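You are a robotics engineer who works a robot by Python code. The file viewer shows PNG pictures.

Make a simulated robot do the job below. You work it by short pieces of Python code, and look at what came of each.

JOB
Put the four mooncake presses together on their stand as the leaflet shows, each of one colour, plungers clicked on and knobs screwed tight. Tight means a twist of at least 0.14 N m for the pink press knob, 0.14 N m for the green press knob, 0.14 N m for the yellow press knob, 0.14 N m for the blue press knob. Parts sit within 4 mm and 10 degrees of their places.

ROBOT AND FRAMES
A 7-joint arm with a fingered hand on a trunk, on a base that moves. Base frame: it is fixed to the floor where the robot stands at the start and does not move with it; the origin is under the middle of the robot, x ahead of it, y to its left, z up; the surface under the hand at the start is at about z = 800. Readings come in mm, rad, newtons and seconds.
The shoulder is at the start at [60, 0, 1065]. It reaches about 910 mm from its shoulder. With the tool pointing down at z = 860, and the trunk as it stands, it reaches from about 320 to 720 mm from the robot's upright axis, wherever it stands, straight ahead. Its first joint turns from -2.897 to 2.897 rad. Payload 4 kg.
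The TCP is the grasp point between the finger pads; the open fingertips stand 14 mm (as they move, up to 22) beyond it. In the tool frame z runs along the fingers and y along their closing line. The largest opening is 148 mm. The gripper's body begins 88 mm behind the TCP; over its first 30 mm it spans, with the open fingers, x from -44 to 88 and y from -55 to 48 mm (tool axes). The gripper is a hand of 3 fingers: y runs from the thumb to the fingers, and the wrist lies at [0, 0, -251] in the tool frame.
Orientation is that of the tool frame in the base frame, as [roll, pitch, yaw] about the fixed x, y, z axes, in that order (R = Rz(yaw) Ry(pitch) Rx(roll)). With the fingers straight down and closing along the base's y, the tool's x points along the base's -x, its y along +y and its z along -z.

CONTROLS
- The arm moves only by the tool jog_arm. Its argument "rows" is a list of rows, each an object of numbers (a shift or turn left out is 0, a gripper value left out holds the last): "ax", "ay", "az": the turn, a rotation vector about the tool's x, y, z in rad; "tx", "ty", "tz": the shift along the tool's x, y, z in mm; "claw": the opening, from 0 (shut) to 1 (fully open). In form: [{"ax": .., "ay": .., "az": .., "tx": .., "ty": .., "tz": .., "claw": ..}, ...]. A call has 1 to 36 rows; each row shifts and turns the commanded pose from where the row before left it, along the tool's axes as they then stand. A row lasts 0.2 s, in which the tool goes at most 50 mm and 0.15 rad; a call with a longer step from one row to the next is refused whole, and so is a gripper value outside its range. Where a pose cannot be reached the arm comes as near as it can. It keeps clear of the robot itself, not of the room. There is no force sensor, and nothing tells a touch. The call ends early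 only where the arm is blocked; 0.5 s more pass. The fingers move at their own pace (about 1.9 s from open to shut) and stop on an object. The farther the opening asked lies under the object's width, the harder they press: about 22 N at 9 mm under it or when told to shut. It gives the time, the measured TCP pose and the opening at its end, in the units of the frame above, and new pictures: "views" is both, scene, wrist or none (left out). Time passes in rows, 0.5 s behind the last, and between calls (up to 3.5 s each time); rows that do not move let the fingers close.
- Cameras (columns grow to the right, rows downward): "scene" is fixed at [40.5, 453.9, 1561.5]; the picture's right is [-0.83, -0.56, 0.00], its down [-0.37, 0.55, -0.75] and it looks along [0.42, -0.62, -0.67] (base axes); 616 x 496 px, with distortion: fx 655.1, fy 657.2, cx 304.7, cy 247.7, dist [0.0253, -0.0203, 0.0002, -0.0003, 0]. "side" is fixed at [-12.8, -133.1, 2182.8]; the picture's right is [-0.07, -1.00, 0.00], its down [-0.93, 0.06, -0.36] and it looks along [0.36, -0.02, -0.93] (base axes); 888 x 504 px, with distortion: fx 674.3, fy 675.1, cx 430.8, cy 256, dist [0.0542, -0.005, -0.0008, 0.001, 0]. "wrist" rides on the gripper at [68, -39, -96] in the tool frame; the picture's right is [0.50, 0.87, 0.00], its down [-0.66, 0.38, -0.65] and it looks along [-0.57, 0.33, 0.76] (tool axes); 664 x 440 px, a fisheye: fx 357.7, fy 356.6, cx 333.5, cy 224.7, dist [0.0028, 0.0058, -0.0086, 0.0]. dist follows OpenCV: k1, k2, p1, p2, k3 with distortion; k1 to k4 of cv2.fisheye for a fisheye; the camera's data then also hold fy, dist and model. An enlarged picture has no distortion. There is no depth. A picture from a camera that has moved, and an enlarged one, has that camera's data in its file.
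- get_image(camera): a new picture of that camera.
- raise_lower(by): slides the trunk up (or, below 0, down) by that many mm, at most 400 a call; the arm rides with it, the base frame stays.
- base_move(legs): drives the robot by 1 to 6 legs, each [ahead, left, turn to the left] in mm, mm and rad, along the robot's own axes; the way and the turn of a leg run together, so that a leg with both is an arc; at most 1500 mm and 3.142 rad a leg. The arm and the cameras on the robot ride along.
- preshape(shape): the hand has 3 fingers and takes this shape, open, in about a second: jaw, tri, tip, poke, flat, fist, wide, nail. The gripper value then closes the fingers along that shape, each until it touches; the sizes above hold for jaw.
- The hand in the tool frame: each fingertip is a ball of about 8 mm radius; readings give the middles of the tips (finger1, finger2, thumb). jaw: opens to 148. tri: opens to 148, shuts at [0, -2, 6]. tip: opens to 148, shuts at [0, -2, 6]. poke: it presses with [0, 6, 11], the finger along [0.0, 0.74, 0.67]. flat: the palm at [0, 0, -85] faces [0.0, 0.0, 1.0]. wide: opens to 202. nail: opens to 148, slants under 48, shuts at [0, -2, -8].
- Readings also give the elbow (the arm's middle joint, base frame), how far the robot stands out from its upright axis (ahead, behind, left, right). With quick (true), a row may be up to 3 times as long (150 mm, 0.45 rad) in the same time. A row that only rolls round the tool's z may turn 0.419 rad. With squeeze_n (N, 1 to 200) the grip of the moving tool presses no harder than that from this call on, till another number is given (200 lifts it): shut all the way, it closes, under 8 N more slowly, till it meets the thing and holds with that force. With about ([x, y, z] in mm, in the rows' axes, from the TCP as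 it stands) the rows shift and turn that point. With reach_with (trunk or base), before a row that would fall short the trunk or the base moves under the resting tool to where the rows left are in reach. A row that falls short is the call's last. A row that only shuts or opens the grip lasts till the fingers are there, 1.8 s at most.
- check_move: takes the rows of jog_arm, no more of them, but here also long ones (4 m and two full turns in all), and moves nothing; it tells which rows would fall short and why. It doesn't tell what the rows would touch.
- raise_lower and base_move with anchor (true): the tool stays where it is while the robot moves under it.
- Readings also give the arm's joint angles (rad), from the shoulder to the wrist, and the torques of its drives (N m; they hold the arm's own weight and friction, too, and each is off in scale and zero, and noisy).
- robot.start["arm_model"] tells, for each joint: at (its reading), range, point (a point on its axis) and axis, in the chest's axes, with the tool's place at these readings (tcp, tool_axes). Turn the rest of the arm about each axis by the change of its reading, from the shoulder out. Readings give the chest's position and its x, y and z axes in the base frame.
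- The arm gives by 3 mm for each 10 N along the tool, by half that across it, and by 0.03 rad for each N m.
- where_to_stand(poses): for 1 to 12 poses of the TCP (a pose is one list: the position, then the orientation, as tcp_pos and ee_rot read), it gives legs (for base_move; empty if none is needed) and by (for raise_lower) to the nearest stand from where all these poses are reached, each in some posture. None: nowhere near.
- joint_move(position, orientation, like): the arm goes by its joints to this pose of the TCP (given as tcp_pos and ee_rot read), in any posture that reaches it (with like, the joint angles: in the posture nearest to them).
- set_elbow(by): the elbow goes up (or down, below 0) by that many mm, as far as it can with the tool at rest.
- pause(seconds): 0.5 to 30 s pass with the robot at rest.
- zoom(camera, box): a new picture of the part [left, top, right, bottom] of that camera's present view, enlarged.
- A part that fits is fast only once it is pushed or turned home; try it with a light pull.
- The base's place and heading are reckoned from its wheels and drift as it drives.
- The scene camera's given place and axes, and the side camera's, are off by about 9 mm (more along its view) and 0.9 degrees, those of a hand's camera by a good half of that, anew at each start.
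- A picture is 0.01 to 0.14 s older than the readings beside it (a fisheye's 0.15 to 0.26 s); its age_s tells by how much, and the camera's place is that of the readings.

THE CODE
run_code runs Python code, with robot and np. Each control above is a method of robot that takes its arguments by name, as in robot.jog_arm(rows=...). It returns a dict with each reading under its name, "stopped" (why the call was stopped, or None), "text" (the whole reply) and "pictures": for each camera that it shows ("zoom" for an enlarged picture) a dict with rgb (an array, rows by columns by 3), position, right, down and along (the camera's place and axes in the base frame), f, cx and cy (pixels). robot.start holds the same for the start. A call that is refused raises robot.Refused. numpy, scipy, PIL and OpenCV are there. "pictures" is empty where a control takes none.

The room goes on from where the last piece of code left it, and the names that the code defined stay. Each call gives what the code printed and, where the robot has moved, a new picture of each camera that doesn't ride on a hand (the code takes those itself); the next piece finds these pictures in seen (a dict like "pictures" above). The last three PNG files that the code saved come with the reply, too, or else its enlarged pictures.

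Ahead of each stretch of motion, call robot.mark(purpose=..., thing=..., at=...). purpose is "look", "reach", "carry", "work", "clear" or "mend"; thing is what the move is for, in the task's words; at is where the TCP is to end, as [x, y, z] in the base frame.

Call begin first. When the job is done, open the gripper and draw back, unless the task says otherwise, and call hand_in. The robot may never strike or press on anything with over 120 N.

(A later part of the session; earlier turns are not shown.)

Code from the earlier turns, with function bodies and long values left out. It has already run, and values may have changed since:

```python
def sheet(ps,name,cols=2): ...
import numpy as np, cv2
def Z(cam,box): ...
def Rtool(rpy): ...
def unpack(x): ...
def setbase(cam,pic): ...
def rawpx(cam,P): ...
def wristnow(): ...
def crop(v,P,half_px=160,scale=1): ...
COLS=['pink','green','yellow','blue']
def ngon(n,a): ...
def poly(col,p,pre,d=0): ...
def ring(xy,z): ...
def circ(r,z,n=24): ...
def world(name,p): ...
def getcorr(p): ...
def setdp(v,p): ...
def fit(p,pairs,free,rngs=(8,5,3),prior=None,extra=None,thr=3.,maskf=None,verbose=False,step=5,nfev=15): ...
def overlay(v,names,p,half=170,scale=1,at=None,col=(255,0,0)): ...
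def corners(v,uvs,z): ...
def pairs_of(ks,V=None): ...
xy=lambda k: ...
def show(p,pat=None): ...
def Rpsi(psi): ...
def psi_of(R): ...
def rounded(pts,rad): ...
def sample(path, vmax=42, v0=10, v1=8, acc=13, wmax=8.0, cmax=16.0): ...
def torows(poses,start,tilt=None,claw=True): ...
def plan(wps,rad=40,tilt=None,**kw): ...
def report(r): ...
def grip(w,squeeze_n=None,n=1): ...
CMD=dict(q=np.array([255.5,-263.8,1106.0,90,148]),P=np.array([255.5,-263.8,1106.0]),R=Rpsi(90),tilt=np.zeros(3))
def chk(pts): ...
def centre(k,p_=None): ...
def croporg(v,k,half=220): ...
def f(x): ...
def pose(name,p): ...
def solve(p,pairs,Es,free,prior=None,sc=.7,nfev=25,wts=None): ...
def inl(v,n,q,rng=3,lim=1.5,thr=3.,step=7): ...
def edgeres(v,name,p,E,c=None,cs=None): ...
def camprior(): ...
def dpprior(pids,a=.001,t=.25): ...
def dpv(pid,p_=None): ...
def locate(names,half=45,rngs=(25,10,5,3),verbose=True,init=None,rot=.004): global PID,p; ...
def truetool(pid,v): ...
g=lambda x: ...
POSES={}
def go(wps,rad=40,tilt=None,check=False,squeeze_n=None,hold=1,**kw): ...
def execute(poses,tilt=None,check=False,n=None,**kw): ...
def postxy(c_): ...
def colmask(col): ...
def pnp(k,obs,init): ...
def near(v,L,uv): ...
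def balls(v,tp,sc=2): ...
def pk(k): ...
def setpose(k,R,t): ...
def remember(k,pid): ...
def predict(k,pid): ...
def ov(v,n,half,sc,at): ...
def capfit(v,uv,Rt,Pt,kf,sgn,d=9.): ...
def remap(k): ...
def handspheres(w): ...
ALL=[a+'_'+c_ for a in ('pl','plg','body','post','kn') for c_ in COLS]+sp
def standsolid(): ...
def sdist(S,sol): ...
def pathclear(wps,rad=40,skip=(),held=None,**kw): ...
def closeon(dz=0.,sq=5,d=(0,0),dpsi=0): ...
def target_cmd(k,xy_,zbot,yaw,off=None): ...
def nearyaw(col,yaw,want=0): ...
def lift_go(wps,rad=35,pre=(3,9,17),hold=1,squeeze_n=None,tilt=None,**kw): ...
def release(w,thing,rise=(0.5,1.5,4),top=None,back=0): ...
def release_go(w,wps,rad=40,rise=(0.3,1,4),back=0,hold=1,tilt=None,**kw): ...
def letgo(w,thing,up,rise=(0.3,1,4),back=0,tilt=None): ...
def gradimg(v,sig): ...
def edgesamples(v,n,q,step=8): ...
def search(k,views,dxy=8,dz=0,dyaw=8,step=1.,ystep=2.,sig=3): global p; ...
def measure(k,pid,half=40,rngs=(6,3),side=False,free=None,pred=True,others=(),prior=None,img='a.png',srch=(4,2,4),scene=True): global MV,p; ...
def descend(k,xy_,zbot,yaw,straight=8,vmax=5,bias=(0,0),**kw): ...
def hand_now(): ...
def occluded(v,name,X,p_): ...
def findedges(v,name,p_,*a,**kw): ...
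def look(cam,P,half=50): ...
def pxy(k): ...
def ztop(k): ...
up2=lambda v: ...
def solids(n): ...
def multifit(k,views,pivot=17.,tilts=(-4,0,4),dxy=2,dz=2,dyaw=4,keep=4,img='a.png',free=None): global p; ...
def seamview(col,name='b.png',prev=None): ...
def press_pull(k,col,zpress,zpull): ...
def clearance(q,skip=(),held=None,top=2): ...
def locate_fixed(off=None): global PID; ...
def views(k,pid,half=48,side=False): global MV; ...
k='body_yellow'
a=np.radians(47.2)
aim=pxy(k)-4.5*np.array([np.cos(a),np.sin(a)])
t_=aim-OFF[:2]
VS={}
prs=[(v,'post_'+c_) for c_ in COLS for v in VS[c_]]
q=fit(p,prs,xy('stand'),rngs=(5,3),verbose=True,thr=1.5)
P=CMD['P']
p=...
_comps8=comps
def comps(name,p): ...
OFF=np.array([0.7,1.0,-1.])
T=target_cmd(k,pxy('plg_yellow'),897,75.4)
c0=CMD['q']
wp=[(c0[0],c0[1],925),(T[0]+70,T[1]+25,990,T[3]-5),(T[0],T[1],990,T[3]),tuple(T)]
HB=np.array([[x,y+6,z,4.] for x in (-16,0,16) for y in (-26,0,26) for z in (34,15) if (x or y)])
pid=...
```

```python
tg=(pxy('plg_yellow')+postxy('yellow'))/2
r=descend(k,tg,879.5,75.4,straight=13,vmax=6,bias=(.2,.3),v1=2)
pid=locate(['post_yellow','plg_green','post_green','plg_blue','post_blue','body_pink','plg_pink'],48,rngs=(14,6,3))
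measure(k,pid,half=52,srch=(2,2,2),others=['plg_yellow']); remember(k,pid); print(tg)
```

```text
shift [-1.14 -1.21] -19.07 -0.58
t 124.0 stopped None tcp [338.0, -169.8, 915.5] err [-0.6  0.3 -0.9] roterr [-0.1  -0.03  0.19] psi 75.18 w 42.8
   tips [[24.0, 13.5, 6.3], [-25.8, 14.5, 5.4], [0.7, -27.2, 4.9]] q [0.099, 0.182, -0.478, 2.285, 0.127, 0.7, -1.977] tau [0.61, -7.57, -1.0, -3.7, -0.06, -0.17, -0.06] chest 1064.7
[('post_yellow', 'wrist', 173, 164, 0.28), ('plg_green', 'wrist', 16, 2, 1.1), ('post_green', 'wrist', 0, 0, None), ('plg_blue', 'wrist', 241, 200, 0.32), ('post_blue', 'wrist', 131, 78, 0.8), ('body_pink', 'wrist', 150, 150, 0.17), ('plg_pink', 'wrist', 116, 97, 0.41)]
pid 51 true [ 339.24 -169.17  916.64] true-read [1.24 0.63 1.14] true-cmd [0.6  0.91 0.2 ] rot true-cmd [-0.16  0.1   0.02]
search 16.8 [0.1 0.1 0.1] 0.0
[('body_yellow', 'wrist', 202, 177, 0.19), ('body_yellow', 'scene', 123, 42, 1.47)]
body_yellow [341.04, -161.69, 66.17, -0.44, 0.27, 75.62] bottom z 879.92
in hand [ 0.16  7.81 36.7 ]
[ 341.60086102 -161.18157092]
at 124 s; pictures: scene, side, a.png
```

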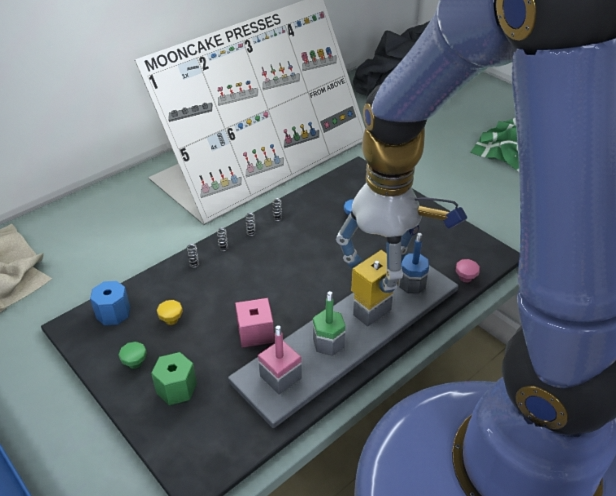

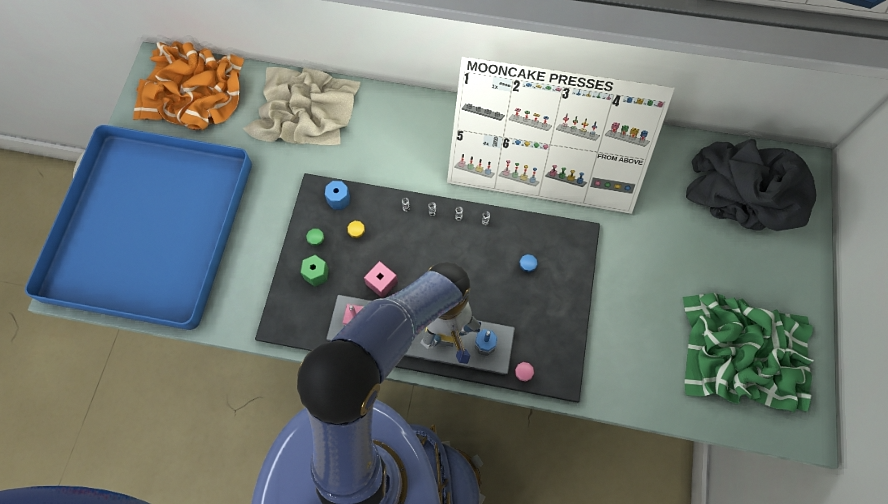

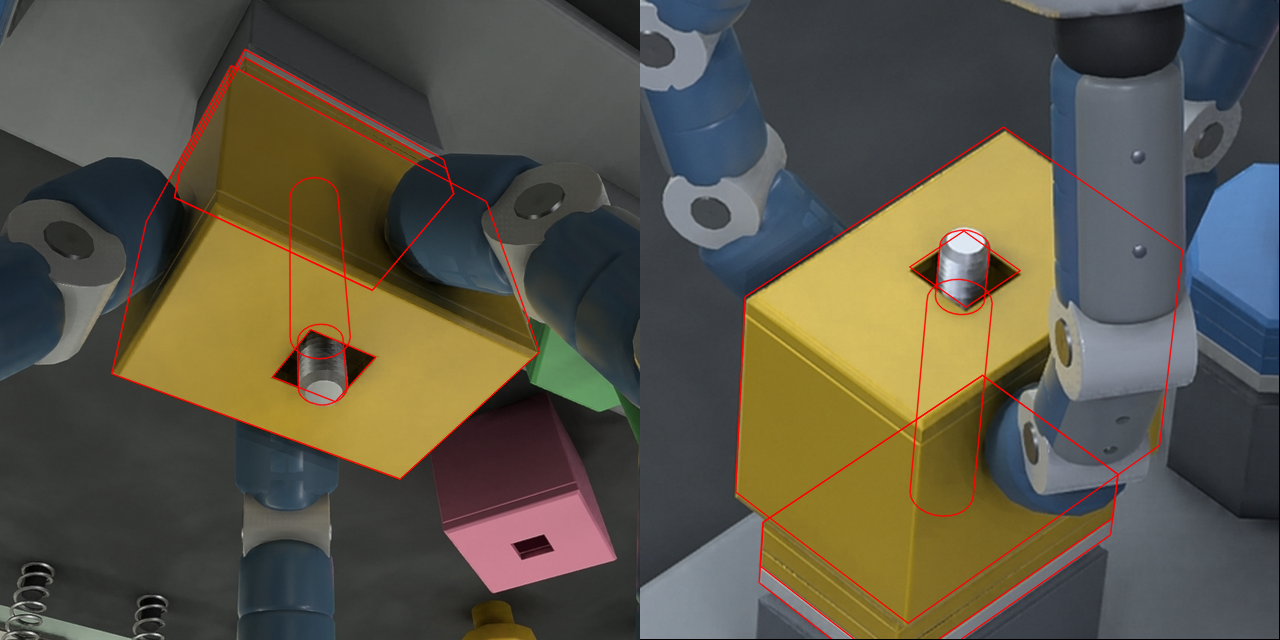

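```python
def joint(k,pid,extra=(),img='a.png',others=(),free=None,prior=None):
    global p
    prs=POSES[pid]['prs']+[(v,k) for v in MV]+[(MV[0],n) for n in extra]
    pr={'dp%d_%d'%(pid,i):((0. if i<3 else p['dp%d_%d'%(pid,i)]),.003 if i<3 else 2) for i in range(6)}
    p=fit(p,prs,list(pr)+(free or pk(k)),rngs=(5,3),prior={**pr,**(prior or {})},thr=2)
    print([i for i in p['_info'] if i[2]>10]); POSES[pid]['true']=truetool(pid,MV[0]); P=POSES[pid]['true'][1]
    print('true',P.round(2),'true-cmd',(P-CMD['P']).round(2)); print(k,[round(float(p[x]),2) for x in pk(k)],'bottom z',round(p['zmat']+p[k+'.dz'],2))
    if img: sheet([overlay(v,[k,*others],p,320) if v['cam']=='wrist' else overlay(v,[k,*others],p,213,1.5) for v in MV],img,len(MV))
    remember(k,pid)
joint(k,pid,img=None); print(tg)
```

```text
[('post_yellow', 'wrist', 173, 165, 0.23), ('plg_green', 'wrist', 16, 14, 0.95), ('plg_blue', 'wrist', 241, 198, 0.32), ('post_blue', 'wrist', 134, 78, 0.88), ('body_pink', 'wrist', 151, 151, 0.19), ('plg_pink', 'wrist', 111, 89, 0.42), ('body_yellow', 'wrist', 201, 176, 0.18), ('body_yellow', 'scene', 132, 48, 1.61)]
true [ 339.23 -169.18  916.53] true-cmd [0.59 0.9  0.09]
body_yellow [341.06, -161.68, 66.06, -0.43, 0.23, 75.6] bottom z 879.81
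in hand [ 0.15  7.82 36.7 ]
[ 341.60086102 -161.18157092]
at 124 s; pictures: none, as the robot has not moved
```

```python
c0=CMD['q'].copy()
r=go([(c0[0]+.35,c0[1]+.35,c0[2]-2),(c0[0]+.35,c0[1]+.35,c0[2]-13)],rad=1,vmax=4,v0=2.5,v1=3,acc=1.5)
pid=locate(['post_yellow','plg_blue','post_blue','body_pink','plg_pink'],48,rngs=(14,6,3))
measure(k,pid,half=52,srch=(2,3,2),others=['plg_yellow']); remember(k,pid); print(tg)
```

```text
t 125.1 stopped None tcp [339.1, -168.7, 903.5] err [0.1 1.  0.1] roterr [-0.1  -0.03  0.19] psi 75.18 w 42.8
   tips [[24.0, 13.5, 6.3], [-25.8, 14.5, 5.4], [0.7, -27.2, 4.9]] q [0.11, 0.213, -0.468, 2.295, 0.154, 0.661, -2.0] tau [0.77, -7.84, -1.08, -3.51, -0.05, -0.15, -0.09] chest 1064.7
[('post_yellow', 'wrist', 158, 116, 0.44), ('plg_blue', 'wrist', 153, 69, 1.15), ('post_blue', 'wrist', 107, 57, 0.92), ('body_pink', 'wrist', 185, 185, 0.21), ('plg_pink', 'wrist', 153, 144, 0.44)]
pid 52 true [ 339.96 -168.44  903.18] true-read [ 0.86  0.26 -0.32] true-cmd [ 0.97  1.29 -0.26] rot true-cmd [-0.06 -0.   -0.06]
search 20.1 [ 0.1 -0.6 -0.2] 0.0
[('body_yellow', 'wrist', 185, 165, 0.35), ('body_yellow', 'scene', 142, 134, 0.46)]
body_yellow [341.82, -160.97, 52.76, -0.4, 0.26, 75.35] bottom z 866.51
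in hand [ 0.16  7.73 36.66]
[ 341.60086102 -161.18157092]
at 125 s; pictures: scene, side, a.png
```

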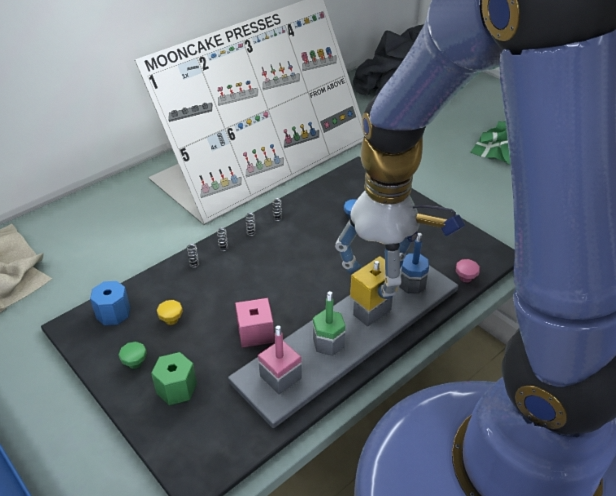

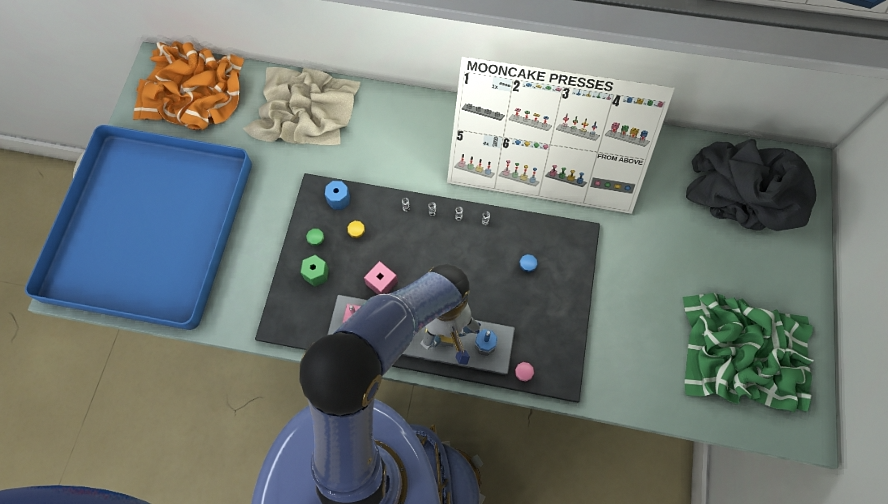

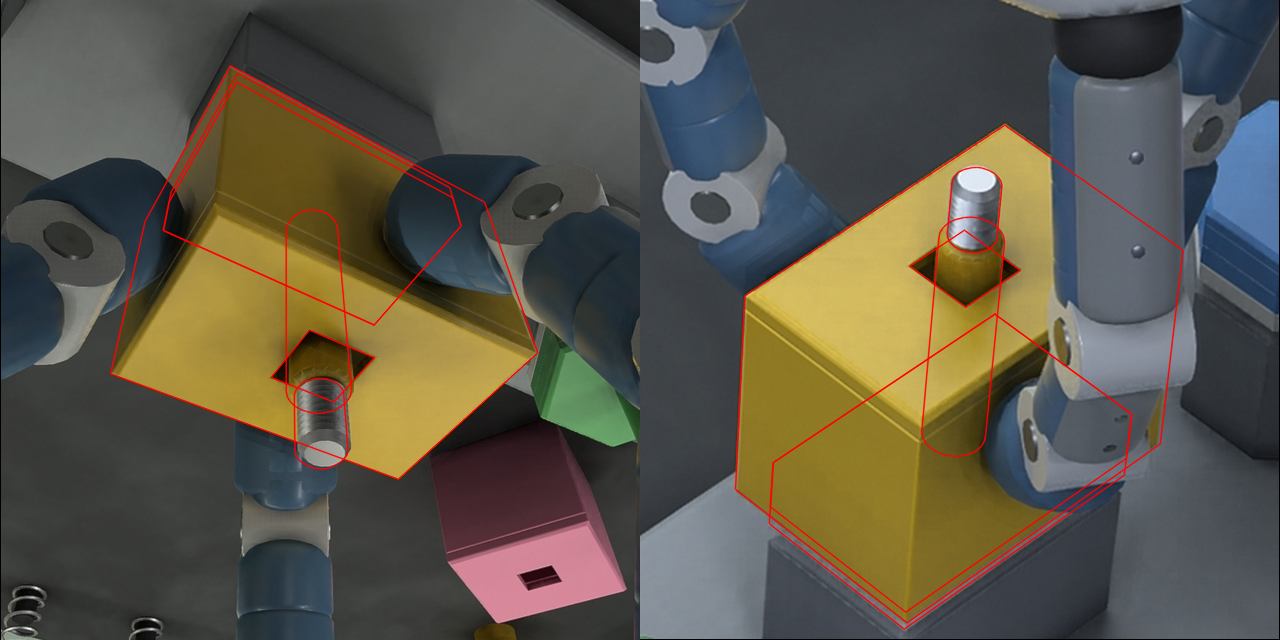

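```python
c0=CMD['q'].copy()
print(clearance(np.array([c0[0]+.9,c0[1]+1.2,868,c0[3],56]),skip=[k,'plg_yellow','post_yellow'],top=3))
r=go([(c0[0]-.1,c0[1]-.1,c0[2]-35.0)],vmax=8,v0=4,v1=2,acc=2.5)
pid=locate(['plg_blue','post_blue','body_pink','plg_pink','plg_yellow'],48,rngs=(14,6,3))
measure(k,pid,half=52,srch=(2,4,2),others=['plg_yellow']); remember(k,pid); print(tg)
```

```text
[(2.2, 'plg_blue'), (12.8, 'post_blue'), (27.4, 'stand')]
t 126.8 stopped None tcp [340.1, -168.5, 869.3] err [1.2 1.3 0.9] roterr [-0.1  -0.03  0.14] psi 75.13 w 43.3
   tips [[24.3, 13.4, 5.2], [-25.8, 14.5, 5.4], [0.7, -27.2, 4.9]] q [0.122, 0.311, -0.463, 2.32, 0.26, 0.557, -2.096] tau [0.36, -7.46, -0.73, -2.74, 0.17, -0.29, -0.08] chest 1065.0
[('plg_blue', 'wrist', 330, 304, 0.37), ('post_blue', 'wrist', 92, 86, 0.22), ('body_pink', 'wrist', 94, 94, 0.34), ('plg_pink', 'wrist', 213, 193, 0.45), ('plg_yellow', 'wrist', 50, 50, 0.18)]
pid 53 true [ 340.52 -168.58  868.59] true-read [ 0.42 -0.08 -0.71] true-cmd [1.63 1.25 0.15] rot true-cmd [-0.09  0.07  0.06]
search 18.6 [0.1 0.1 0.2] 0.0
[('body_yellow', 'wrist', 190, 183, 0.2), ('body_yellow', 'scene', 125, 87, 0.32)]
body_yellow [342.13, -160.96, 18.76, 0.08, 0.31, 75.58] bottom z 832.51
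in hand [ 0.38  7.84 36.07]
[ 341.60086102 -161.18157092]
at 127 s; pictures: scene, side, a.png
```

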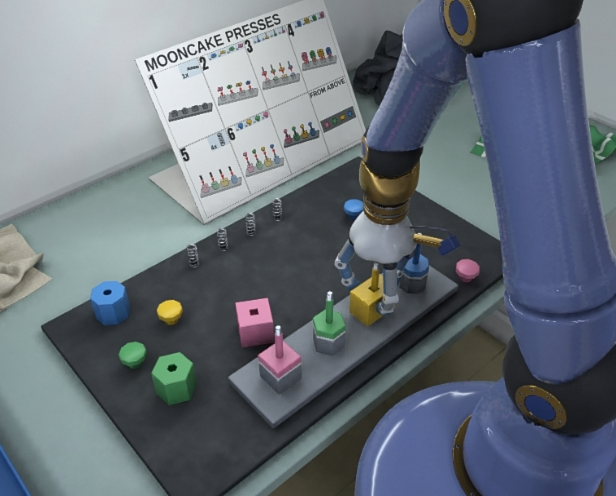

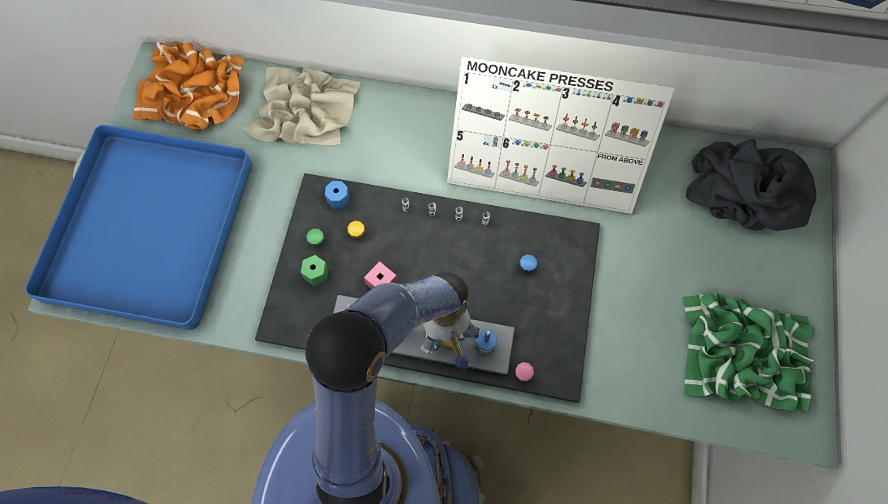

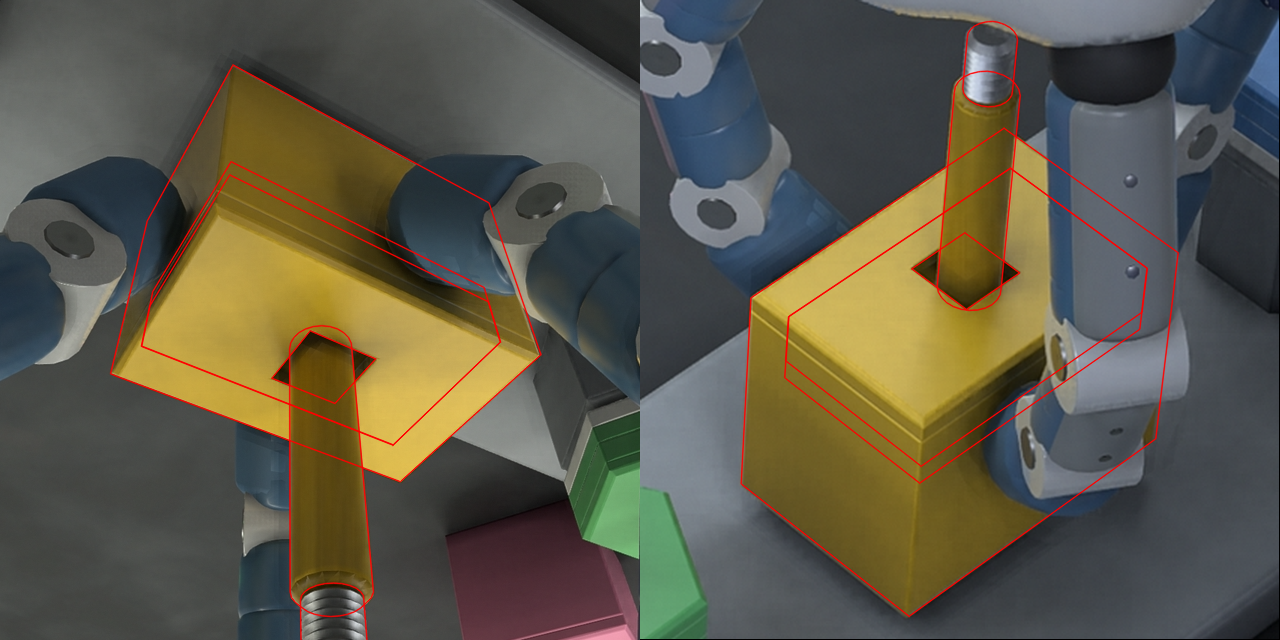

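```python
import inspect
q=CMD['q'].copy()
for w in (50,52,54,56):
    for dz in (0,3,8,20,40,60):
        print(w,dz,clearance([q[0]+OFF[0],q[1]+OFF[1],q[2]+dz,q[3],w],top=3))
print(ALL)
gx,gy=pxy('body_green')
for z in (851,880,900): print(z,clearance([gx,gy,z,81.2,62],top=3))
for col in ('green','pink','blue'):
    x,y=postxy(col)
    for psi in (45.5,75.5,90.5,105.5):
        print(col,psi,[clearance([x,y,870,psi,w],skip=('plg_'+col,'post_'+col),top=1) for w in (50,56,60)])
```

```text
50 0 [(0.6, 'body_yellow'), (3.5, 'plg_blue'), (4.9, 'plg_yellow')]
50 3 [(0.6, 'body_yellow'), (4.9, 'plg_yellow'), (5.6, 'plg_blue')]
50 8 [(0.6, 'body_yellow'), (4.9, 'plg_yellow'), (6.5, 'plg_blue')]
50 20 [(2.7, 'body_yellow'), (6.9, 'plg_blue'), (8.6, 'plg_yellow')]
50 40 [(12.6, 'plg_blue'), (16.8, 'plg_yellow'), (18.9, 'body_yellow')]
50 60 [(16.8, 'plg_yellow'), (18.5, 'plg_blue'), (38.1, 'body_yellow')]
52 0 [(1.5, 'body_yellow'), (3.1, 'plg_blue'), (5.8, 'plg_yellow')]
52 3 [(1.5, 'body_yellow'), (5.2, 'plg_blue'), (5.8, 'plg_yellow')]
52 8 [(1.5, 'body_yellow'), (5.8, 'plg_yellow'), (6.2, 'plg_blue')]
52 20 [(3.5, 'body_yellow'), (6.7, 'plg_blue'), (9.3, 'plg_yellow')]
52 40 [(12.2, 'plg_blue'), (17.8, 'plg_yellow'), (19.3, 'body_yellow')]
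52 60 [(17.8, 'plg_yellow'), (18.0, 'plg_blue'), (38.3, 'body_yellow')]
54 0 [(2.3, 'body_yellow'), (2.7, 'plg_blue'), (6.6, 'plg_yellow')]
54 3 [(2.3, 'body_yellow'), (4.9, 'plg_blue'), (6.6, 'plg_yellow')]
54 8 [(2.3, 'body_yellow'), (6.0, 'plg_blue'), (6.6, 'plg_yellow')]
54 20 [(4.2, 'body_yellow'), (6.4, 'plg_blue'), (10.0, 'plg_yellow')]
54 40 [(11.8, 'plg_blue'), (18.8, 'plg_yellow'), (19.6, 'body_yellow')]
54 60 [(17.4, 'plg_blue'), (18.8, 'plg_yellow'), (38.5, 'body_yellow')]
56 0 [(2.3, 'plg_blue'), (3.2, 'body_yellow'), (7.5, 'plg_yellow')]
56 3 [(3.2, 'body_yellow'), (4.6, 'plg_blue'), (7.5, 'plg_yellow')]
56 8 [(3.2, 'body_yellow'), (5.7, 'plg_blue'), (7.5, 'plg_yellow')]
56 20 [(5.0, 'body_yellow'), (6.2, 'plg_blue'), (10.8, 'plg_yellow')]
56 40 [(11.4, 'plg_blue'), (19.8, 'plg_yellow'), (20.0, 'body_yellow')]
56 60 [(16.9, 'plg_blue'), (19.8, 'plg_yellow'), (38.7, 'body_yellow')]
['plg_pink', 'plg_green', 'plg_yellow', 'plg_blue', 'body_pink', 'body_green', 'body_yellow', 'body_blue', 'post_pink', 'post_green', 'post_yellow', 'post_blue', 'kn_pink', 'kn_green', 'kn_yellow', 'kn_blue', 'sp1', 'sp2', 'sp3', 'sp4']
851 [(6.8, 'body_green'), (15.4, 'kn_green'), (39.0, 'stand')]
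880 [(14.1, 'body_green'), (34.4, 'kn_green'), (56.5, 'body_pink')]
900 [(30.9, 'body_green'), (52.0, 'kn_green'), (68.1, 'body_pink')]
green 45.5 [[(8.6, 'body_yellow')], [(7.6, 'body_yellow')], [(7.0, 'body_yellow')]]
green 75.5 [[(1.3, 'body_yellow')], [(-0.1, 'body_yellow')], [(-0.9, 'body_yellow')]]
green 90.5 [[(2.8, 'body_yellow')], [(1.3, 'body_yellow')], [(0.4, 'body_yellow')]]
green 105.5 [[(8.2, 'body_yellow')], [(7.1, 'body_yellow')], [(6.5, 'body_yellow')]]
pink 45.5 [[(23.6, 'plg_green')], [(22.8, 'plg_green')], [(22.3, 'plg_green')]]
pink 75.5 [[(8.5, 'plg_green')], [(7.1, 'plg_green')], [(6.2, 'plg_green')]]
pink 90.5 [[(13.8, 'plg_green')], [(12.6, 'plg_green')], [(11.9, 'plg_green')]]
pink 105.5 [[(23.4, 'plg_green')], [(22.5, 'plg_green')], [(21.9, 'plg_green')]]
blue 45.5 [[(8.7, 'body_yellow')], [(7.7, 'body_yellow')], [(7.2, 'body_yellow')]]
blue 75.5 [[(29.4, 'stand')], [(29.4, 'stand')], [(29.4, 'stand')]]
blue 90.5 [[(19.7, 'body_yellow')], [(19.4, 'body_yellow')], [(19.2, 'body_yellow')]]
blue 105.5 [[(8.3, 'body_yellow')], [(7.2, 'body_yellow')], [(6.6, 'body_yellow')]]
at 127 s; pictures: none, as the robot has not moved
```

```python
r=letgo(55,'yellow press body',945)
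gx,gy=pxy('body_green'); c0=CMD['q'].copy()
wp=[(c0[0],c0[1],972,None,58),(gx-OFF[0],gy-OFF[1],972,81.2,62),(gx-OFF[0],gy-OFF[1],898)]
print(pathclear(wp,35))
robot.mark(purpose='reach',thing='green press body',at=[gx,gy,851])
r=go(wp,rad=35,v0=20)
```

```text
t 129.5 stopped None tcp [339.5, -168.5, 943.4] err [ 0.6  1.3 -1.6] roterr [-0.12 -0.09  0.19] psi 75.18 w 57.1
   tips [[31.1, 18.1, 6.0], [-30.4, 17.1, 4.8], [0.1, -35.7, 4.6]] q [0.047, 0.115, -0.52, 2.25, 0.079, 0.791, -1.929] tau [1.06, -6.9, -0.8, -3.89, -0.13, -0.06, -0.05] chest 1064.9
[(20.9, 'plg_yellow', [340.0, -169.0, 944.0]), (26.3, 'plg_blue', [340.0, -169.0, 944.0]), (27.1, 'plg_green', [383.0, -96.0, 971.0]), (27.5, 'plg_pink', [429.0, -20.0, 971.0])]
t 132.3 stopped None tcp [502.3, 101.8, 896.3] err [ 1.4  1.2 -1.7] roterr [-0.13  0.14  0.11] psi 81.31 w 62.0
   tips [[32.7, 19.3, 6.0], [-33.7, 18.9, 5.1], [-0.4, -38.9, 5.2]] q [-0.387, 0.506, -0.201, 1.827, 0.129, 0.824, -1.297] tau [0.13, -11.42, -1.04, -4.31, 0.01, -0.17, -0.01] chest 1064.4
at 132 s; pictures: scene, side
```

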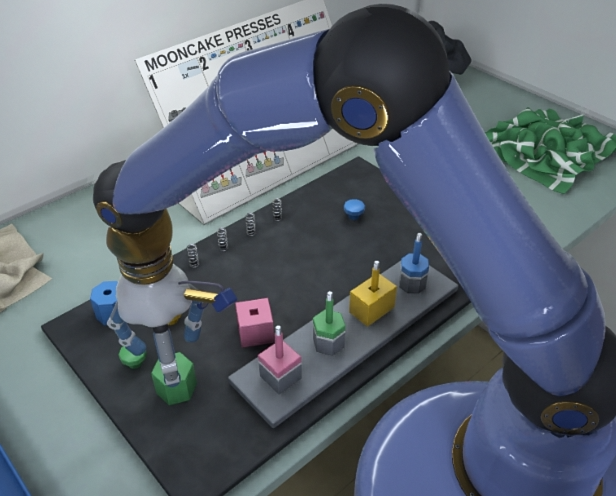

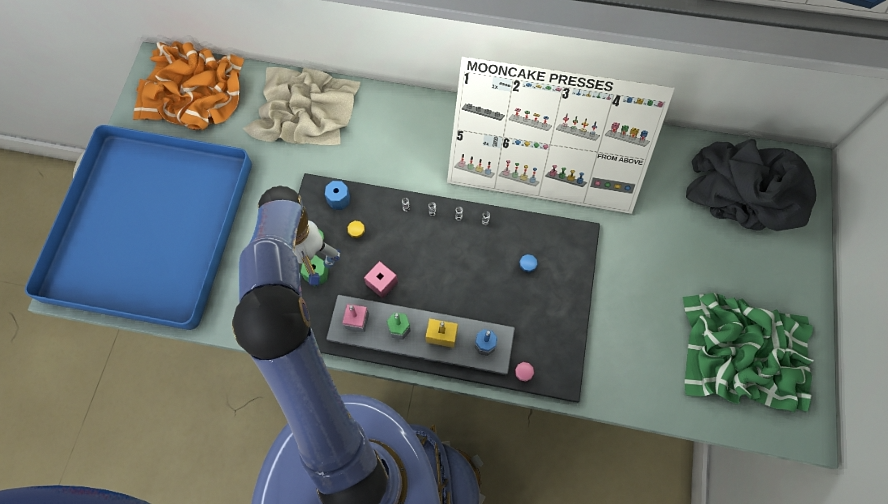

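```python
k='body_yellow'
vs=[look('scene',centre(k),60),look('side',centre(k),60)]
q=fit(p,[(v,k) for v in vs],pk(k),rngs=(8,5,3),verbose=True)
print([round(float(q[x]),2) for x in pk(k)],'bottom',q['zmat']+q[k+'.dz'])
pid=locate(['body_green','kn_green','kn_yellow'],half=45)
sheet([overlay(vs[0],[k,'plg_yellow'],q,300),overlay(vs[1],[k,'plg_yellow'],q,300),wristnow(),overlay(POSES[pid]['prs'][0][0],['body_green'],p,300)],'a.png',2)
```

```text
[('body_yellow', 'scene', 182, 148, 0.45), ('body_yellow', 'side', 129, 107, 0.3)]
[342.37, -160.0, 19.05, 0.91, -0.09, 76.01] bottom 832.8052522409995
[('body_green', 'wrist', 303, 287, 0.2), ('kn_green', 'wrist', 157, 140, 0.42), ('kn_yellow', 'wrist', 0, 0, None)]
pid 54 true [502.15 103.56 898.11] true-read [-0.15  1.76  1.81] true-cmd [1.25 2.92 0.11] rot true-cmd [-0.31  0.29  0.05]
at 132 s; pictures: a.png
```

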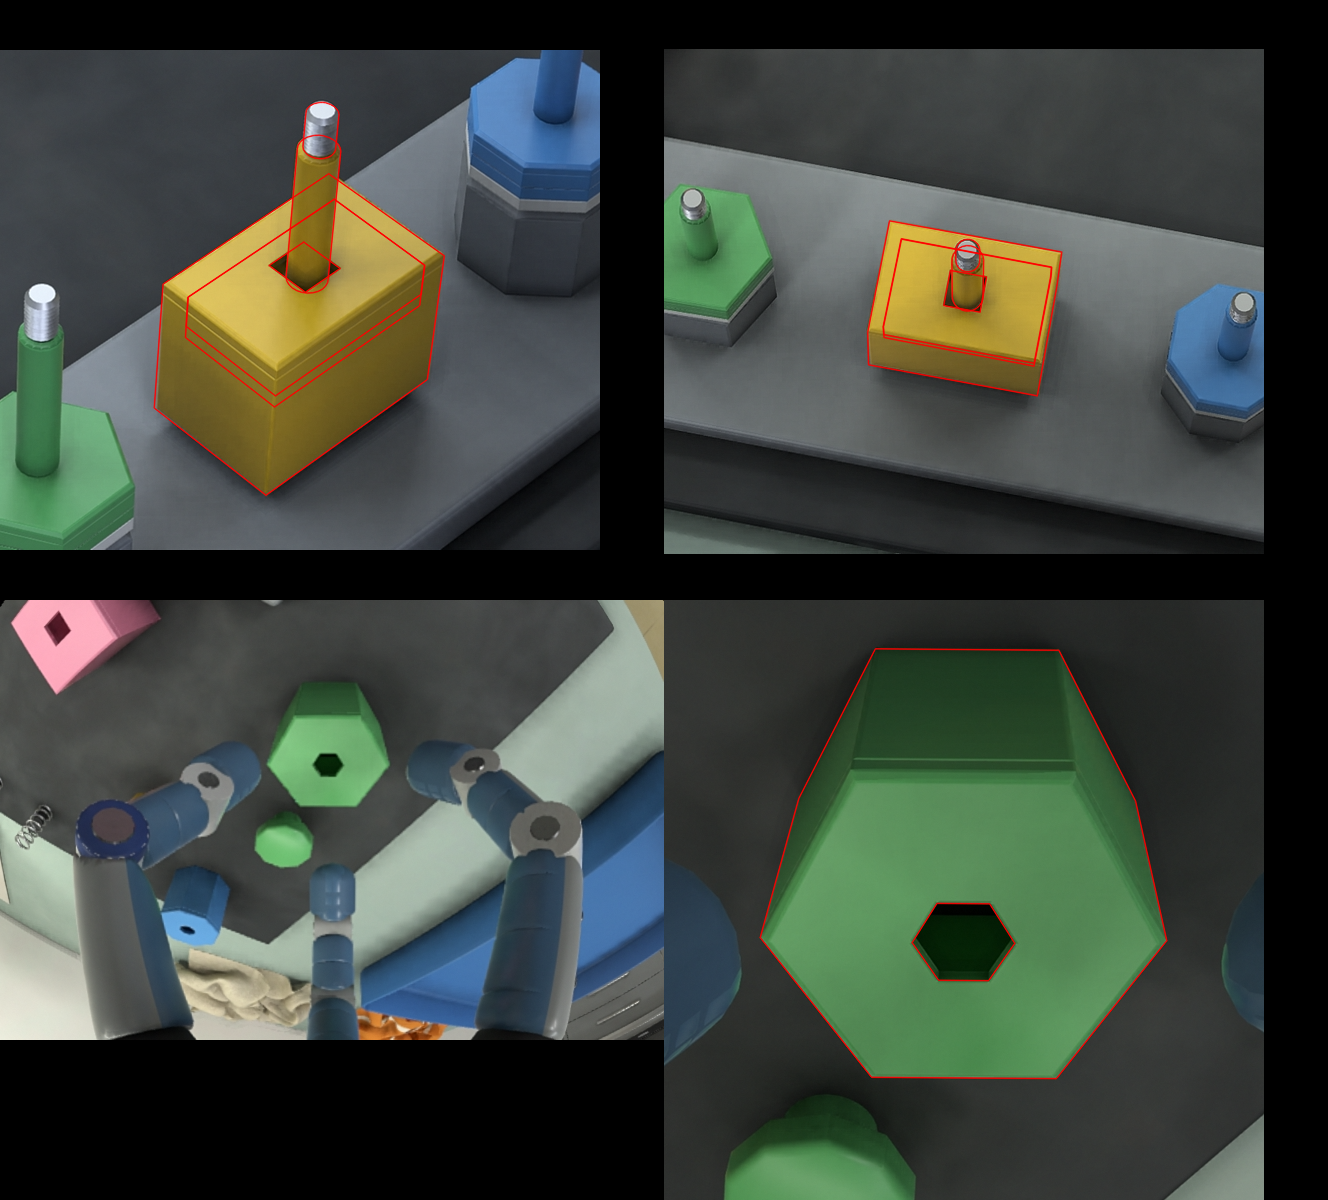

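```python
for s,x in zip(pk('body_yellow'),(342.1,-160.7,18.9,0,0,75.7)): p[s]=x
off=POSES[pid]['true'][1]-CMD['P']
gx,gy=pxy('body_green')
r=go([(gx-off[0],gy-off[1]+.3,880),(gx-off[0],gy-off[1]+.3,852)],rad=5,v0=8,v1=4,hold=0)
r=closeon(0,8)
pid=locate(['kn_green','body_pink','body_blue'],half=45)
k='body_green'
measure(k,pid,half=48,pred=False,srch=(2,1,2))
remember(k,pid)
```

```text
t 133.7 stopped None tcp [500.4, 100.9, 852.4] err [0.  1.9 0.4] roterr [-0.09  0.01 -0.06] psi 81.14 w 62.0
   tips [[32.7, 19.3, 6.0], [-33.7, 18.9, 5.1], [-0.4, -38.9, 5.2]] q [-0.365, 0.588, -0.176, 1.859, 0.148, 0.709, -1.314] tau [0.4, -12.21, -1.31, -3.5, -0.08, -0.16, -0.03] chest 1064.4
t 135.0 stopped None tcp [500.8, 100.5, 852.5] err [0.4 1.5 0.5] roterr [-0.09  0.01 -0.06] psi 81.14 w 45.4
   tips [[26.3, 13.8, 5.9], [-26.6, 15.2, 6.0], [0.1, -30.5, 5.9]] q [-0.363, 0.588, -0.176, 1.857, 0.148, 0.709, -1.314] tau [0.57, -11.92, -1.34, -3.83, -0.07, -0.13, -0.03] chest 1064.4
[('kn_green', 'wrist', 92, 67, 0.41), ('body_pink', 'wrist', 276, 262, 0.23), ('body_blue', 'wrist', 105, 96, 0.19)]
pid 55 true [501.48 100.91 851.17] true-read [ 0.68  0.41 -1.33] true-cmd [ 1.13  1.88 -0.83] rot true-cmd [-0.21 -0.    0.07]
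search 18.9 [ 0.1  0.1 -0.3] 0.0
[('body_green', 'wrist', 224, 222, 0.13), ('body_green', 'scene', 151, 147, 0.2)]
body_green [501.47, 101.77, -0.1, 0.04, 0.05, 21.0] bottom z 813.65
in hand [ 0.16  0.99 37.51]
at 135 s; pictures: scene, side, a.png
```

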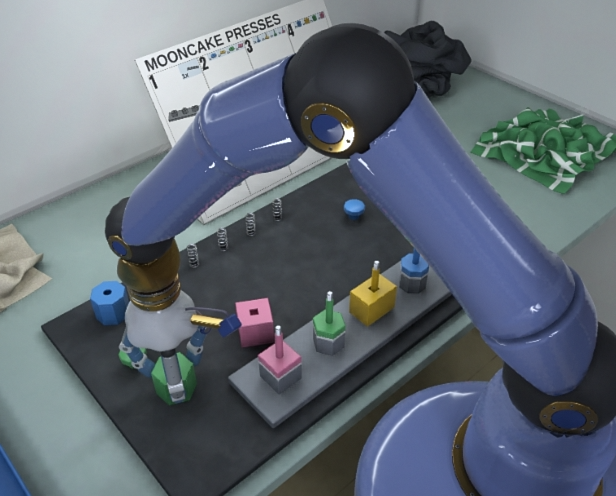

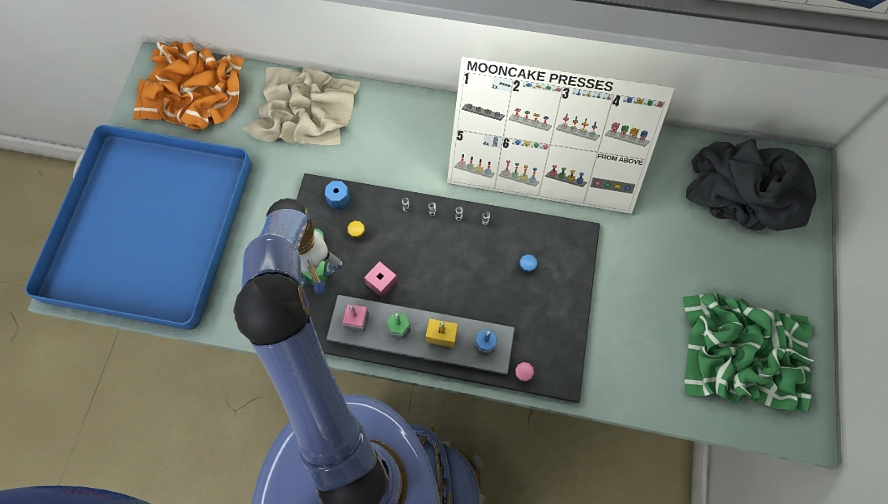

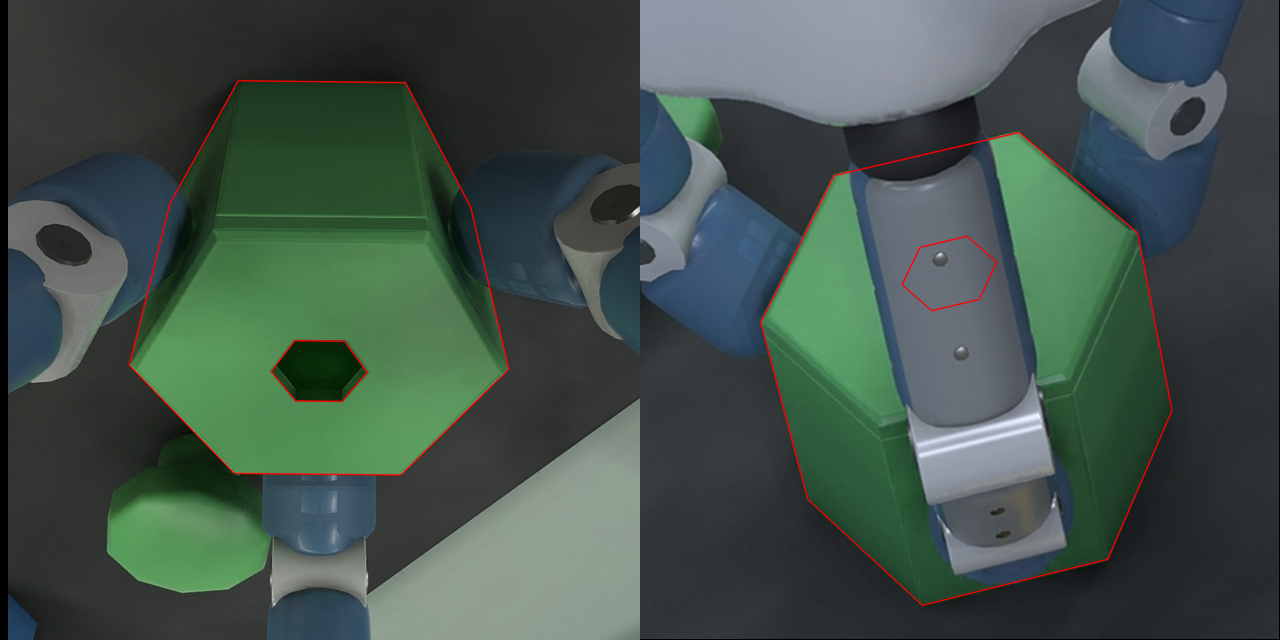

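```python
k='body_green'; tgt=(pxy('plg_green')+postxy('green'))/2
t=target_cmd(k,tgt,897,46.0,off=np.array([0.9,1.6,-1])); print(t)
c0=CMD['q'].copy()
robot.mark(purpose='carry',thing='green press body',at=[t[0],t[1],870])
wp=[(c0[0],c0[1],992),(t[0],t[1],992,t[3]),(t[0],t[1],t[2])]
print(go(wp,rad=25,check=True)[:300])
r=lift_go(wp,rad=25,v1=4)
pid=locate(['plg_pink','body_yellow','plg_blue'],half=45)
measure(k,pid,half=48,srch=(2,1,2),others=('plg_green',))
```

```text
[363.74850915 -76.12074287 935.51301691 106.27135651]
every row is in reach
fingertips at the last pose, as now bent (base frame): [[335.0, -69.0, 929.0], [386.0, -53.0, 929.0], [372.0, -104.0, 929.0]]
t 138.6 stopped None tcp [362.7, -73.9, 935.1] err [-1.   2.2 -0.4] roterr [-0.16  0.01 -0.08] psi 106.19 w 47.3
   tips [[26.6, 14.9, 4.2], [-27.1, 15.1, 5.6], [0.2, -30.7, 5.8]] q [-0.103, 0.091, -0.356, 2.311, 0.044, 0.745, -2.136] tau [0.38, -6.85, -0.42, -3.88, -0.14, -0.15, -0.03] chest 1064.9
[('plg_pink', 'wrist', 279, 273, 0.25)]
pid 56 true [363.83 -73.69 933.09] true-read [ 1.13  0.21 -2.01] true-cmd [ 0.08  2.43 -2.42] rot true-cmd [-0.02 -0.01 -0.18]
search 19.5 [ 0.8 -0.6  0.4] 0.0
[('body_green', 'wrist', 219, 206, 0.26), ('body_green', 'scene', 149, 77, 0.91)]
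body_green [363.63, -73.61, 82.75, 0.36, 0.04, 46.02] bottom z 896.5
at 139 s; pictures: scene, side, a.png
```

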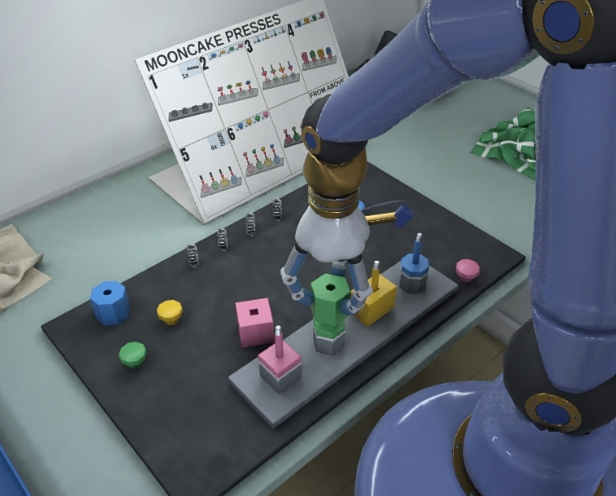

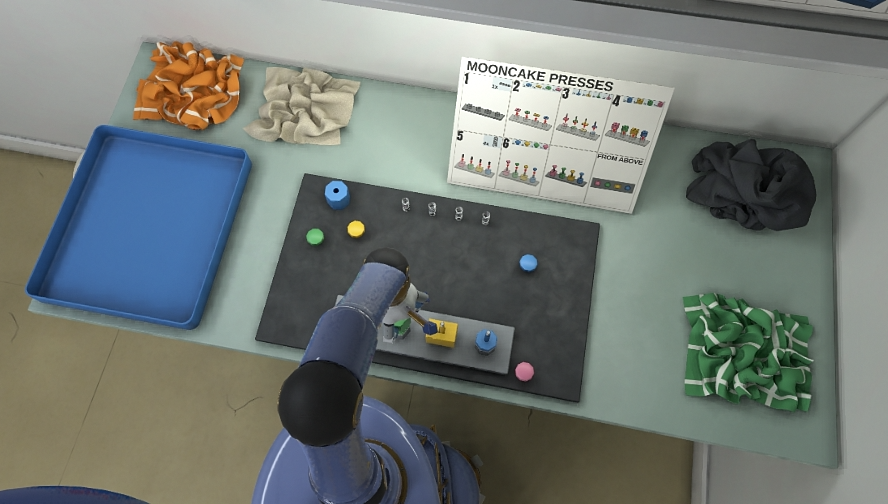

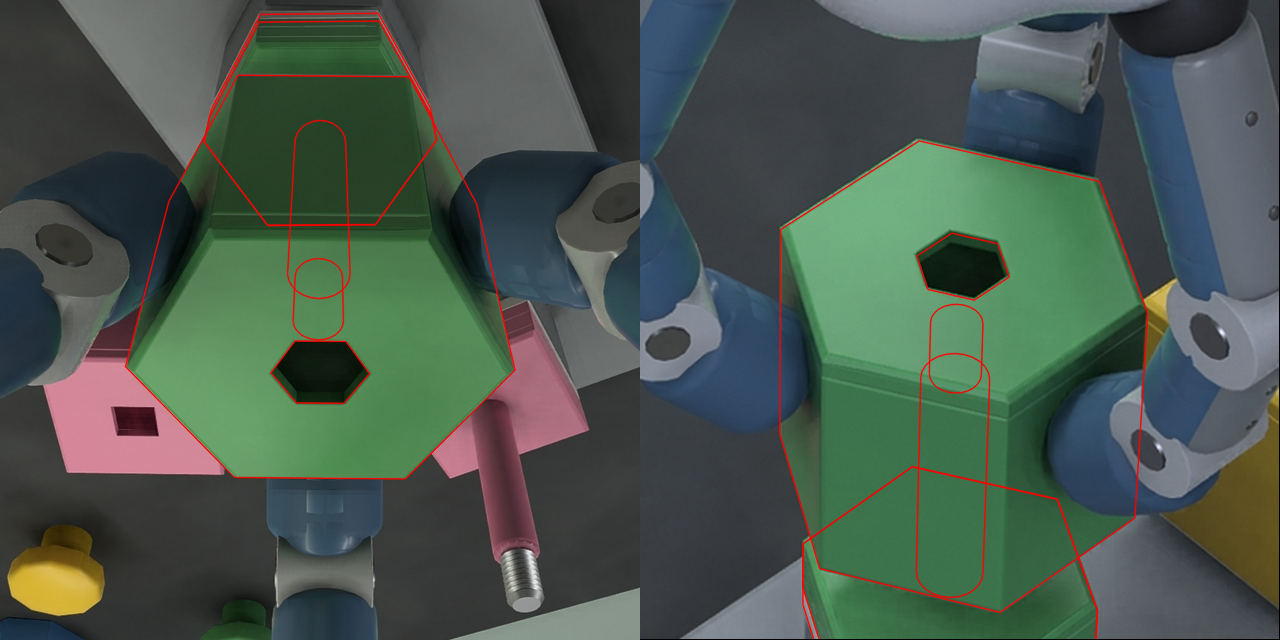

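```python
pid=locate(['plg_pink','body_pink','kn_yellow'],half=45)
vs=views(k,pid,48,side=True)
joint(k,pid,extra=('plg_green',),others=('plg_green',))
print(pxy('plg_green'),postxy('green'))
```

```text
[('plg_pink', 'wrist', 255, 249, 0.35), ('body_pink', 'wrist', 158, 149, 0.08), ('kn_yellow', 'wrist', 142, 116, 0.4)]
pid 57 true [364.34 -73.18 933.1 ] true-read [ 1.64  0.72 -2.  ] true-cmd [ 0.59  2.94 -2.41] rot true-cmd [-0.2  -0.03 -0.02]
[('plg_pink', 'wrist', 255, 244, 0.44), ('body_pink', 'wrist', 158, 149, 0.1), ('kn_yellow', 'wrist', 143, 119, 0.39), ('body_green', 'wrist', 218, 163, 0.53), ('body_green', 'scene', 150, 117, 0.39), ('body_green', 'side', 27, 15, 0.86), ('plg_green', 'wrist', 119, 94, 0.68)]
true [364.28 -73.19 933.15] true-cmd [ 0.53  2.93 -2.36]
body_green [363.51, -73.54, 83.31, 0.23, 0.28, 46.34] bottom z 897.06
in hand [ 8.100e-01 -1.000e-02  3.609e+01]
[364.3458242  -73.72204244] [364.08319417 -73.51082605]
at 139 s; pictures: a.png
```

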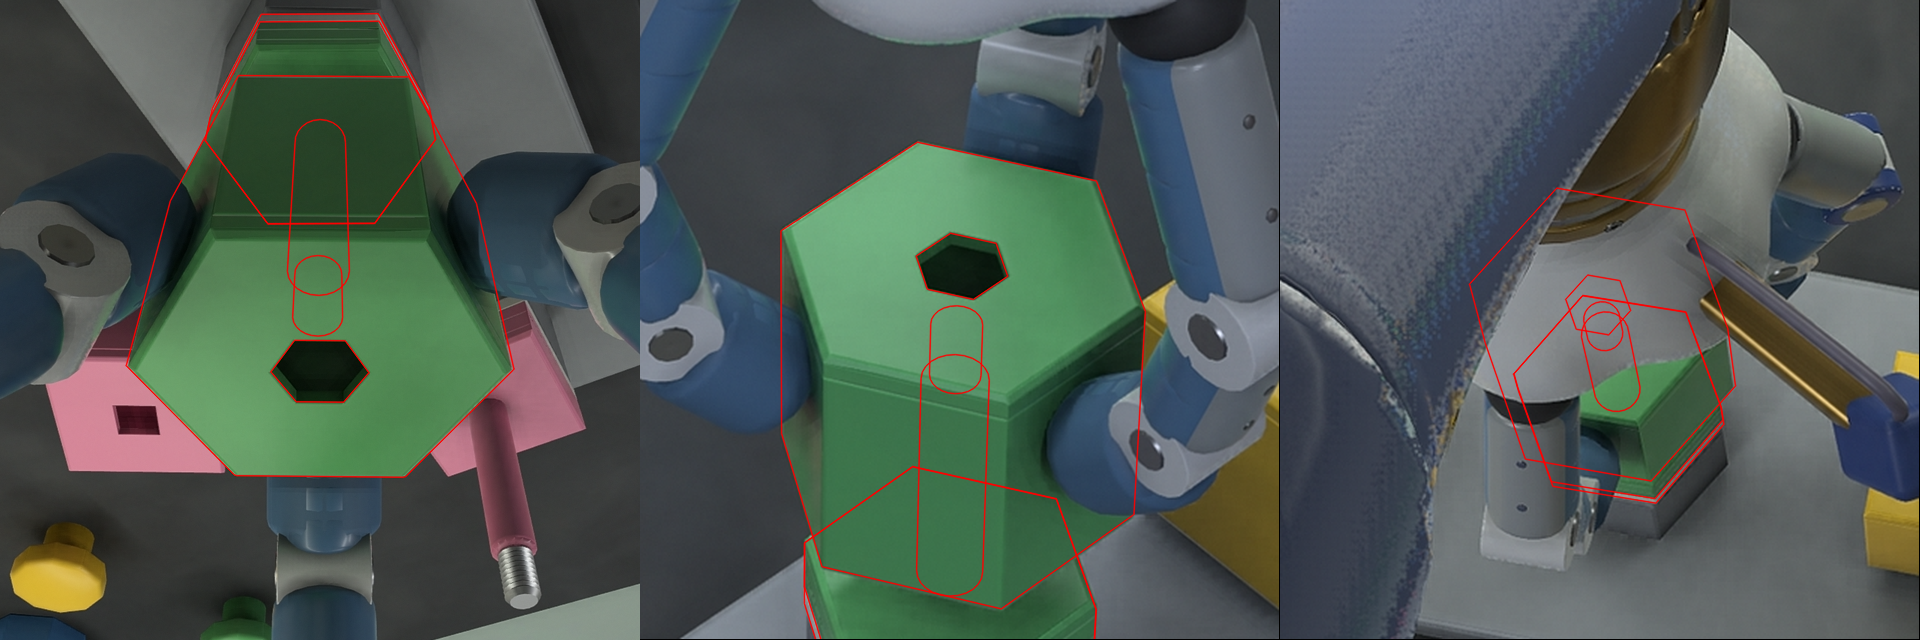

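```python
r=descend(k,tgt,878.5,46.2,straight=6,vmax=6)
pid=locate(['plg_pink','body_pink','kn_yellow'],half=45)
predict(k,pid); vs=views(k,pid,48)
joint(k,pid,extra=(),others=('plg_green',))
```

```text
shift [ 0.71 -0.08] -18.56 -0.14
t 139.9 stopped None tcp [363.8, -74.3, 914.9] err [-0.7  1.9 -2. ] roterr [-0.16  0.01  0.06] psi 106.19 w 46.6
   tips [[25.0, 14.0, 5.4], [-26.9, 14.3, 4.4], [0.2, -30.7, 5.8]] q [-0.093, 0.14, -0.351, 2.327, 0.072, 0.684, -2.166] tau [0.43, -6.49, -0.37, -4.12, 0.0, -0.13, -0.02] chest 1064.9
[('plg_pink', 'wrist', 173, 170, 0.26), ('body_pink', 'wrist', 112, 106, 0.08), ('kn_yellow', 'wrist', 140, 115, 0.4)]
pid 58 true [365.32 -74.22 915.51] true-read [1.52 0.08 0.61] true-cmd [ 0.86  1.98 -1.44] rot true-cmd [-0.12 -0.11  0.1 ]
[('plg_pink', 'wrist', 173, 170, 0.26), ('body_pink', 'wrist', 113, 109, 0.09), ('kn_yellow', 'wrist', 140, 114, 0.39), ('body_green', 'wrist', 207, 184, 0.43), ('body_green', 'scene', 128, 102, 0.47)]
true [365.36 -74.15 915.51] true-cmd [ 0.9   2.05 -1.44]
body_green [365.32, -74.51, 65.08, -0.12, -0.29, 46.09] bottom z 878.83
in hand [ 0.18 -0.23 36.68]
at 140 s; pictures: scene, side, a.png
```

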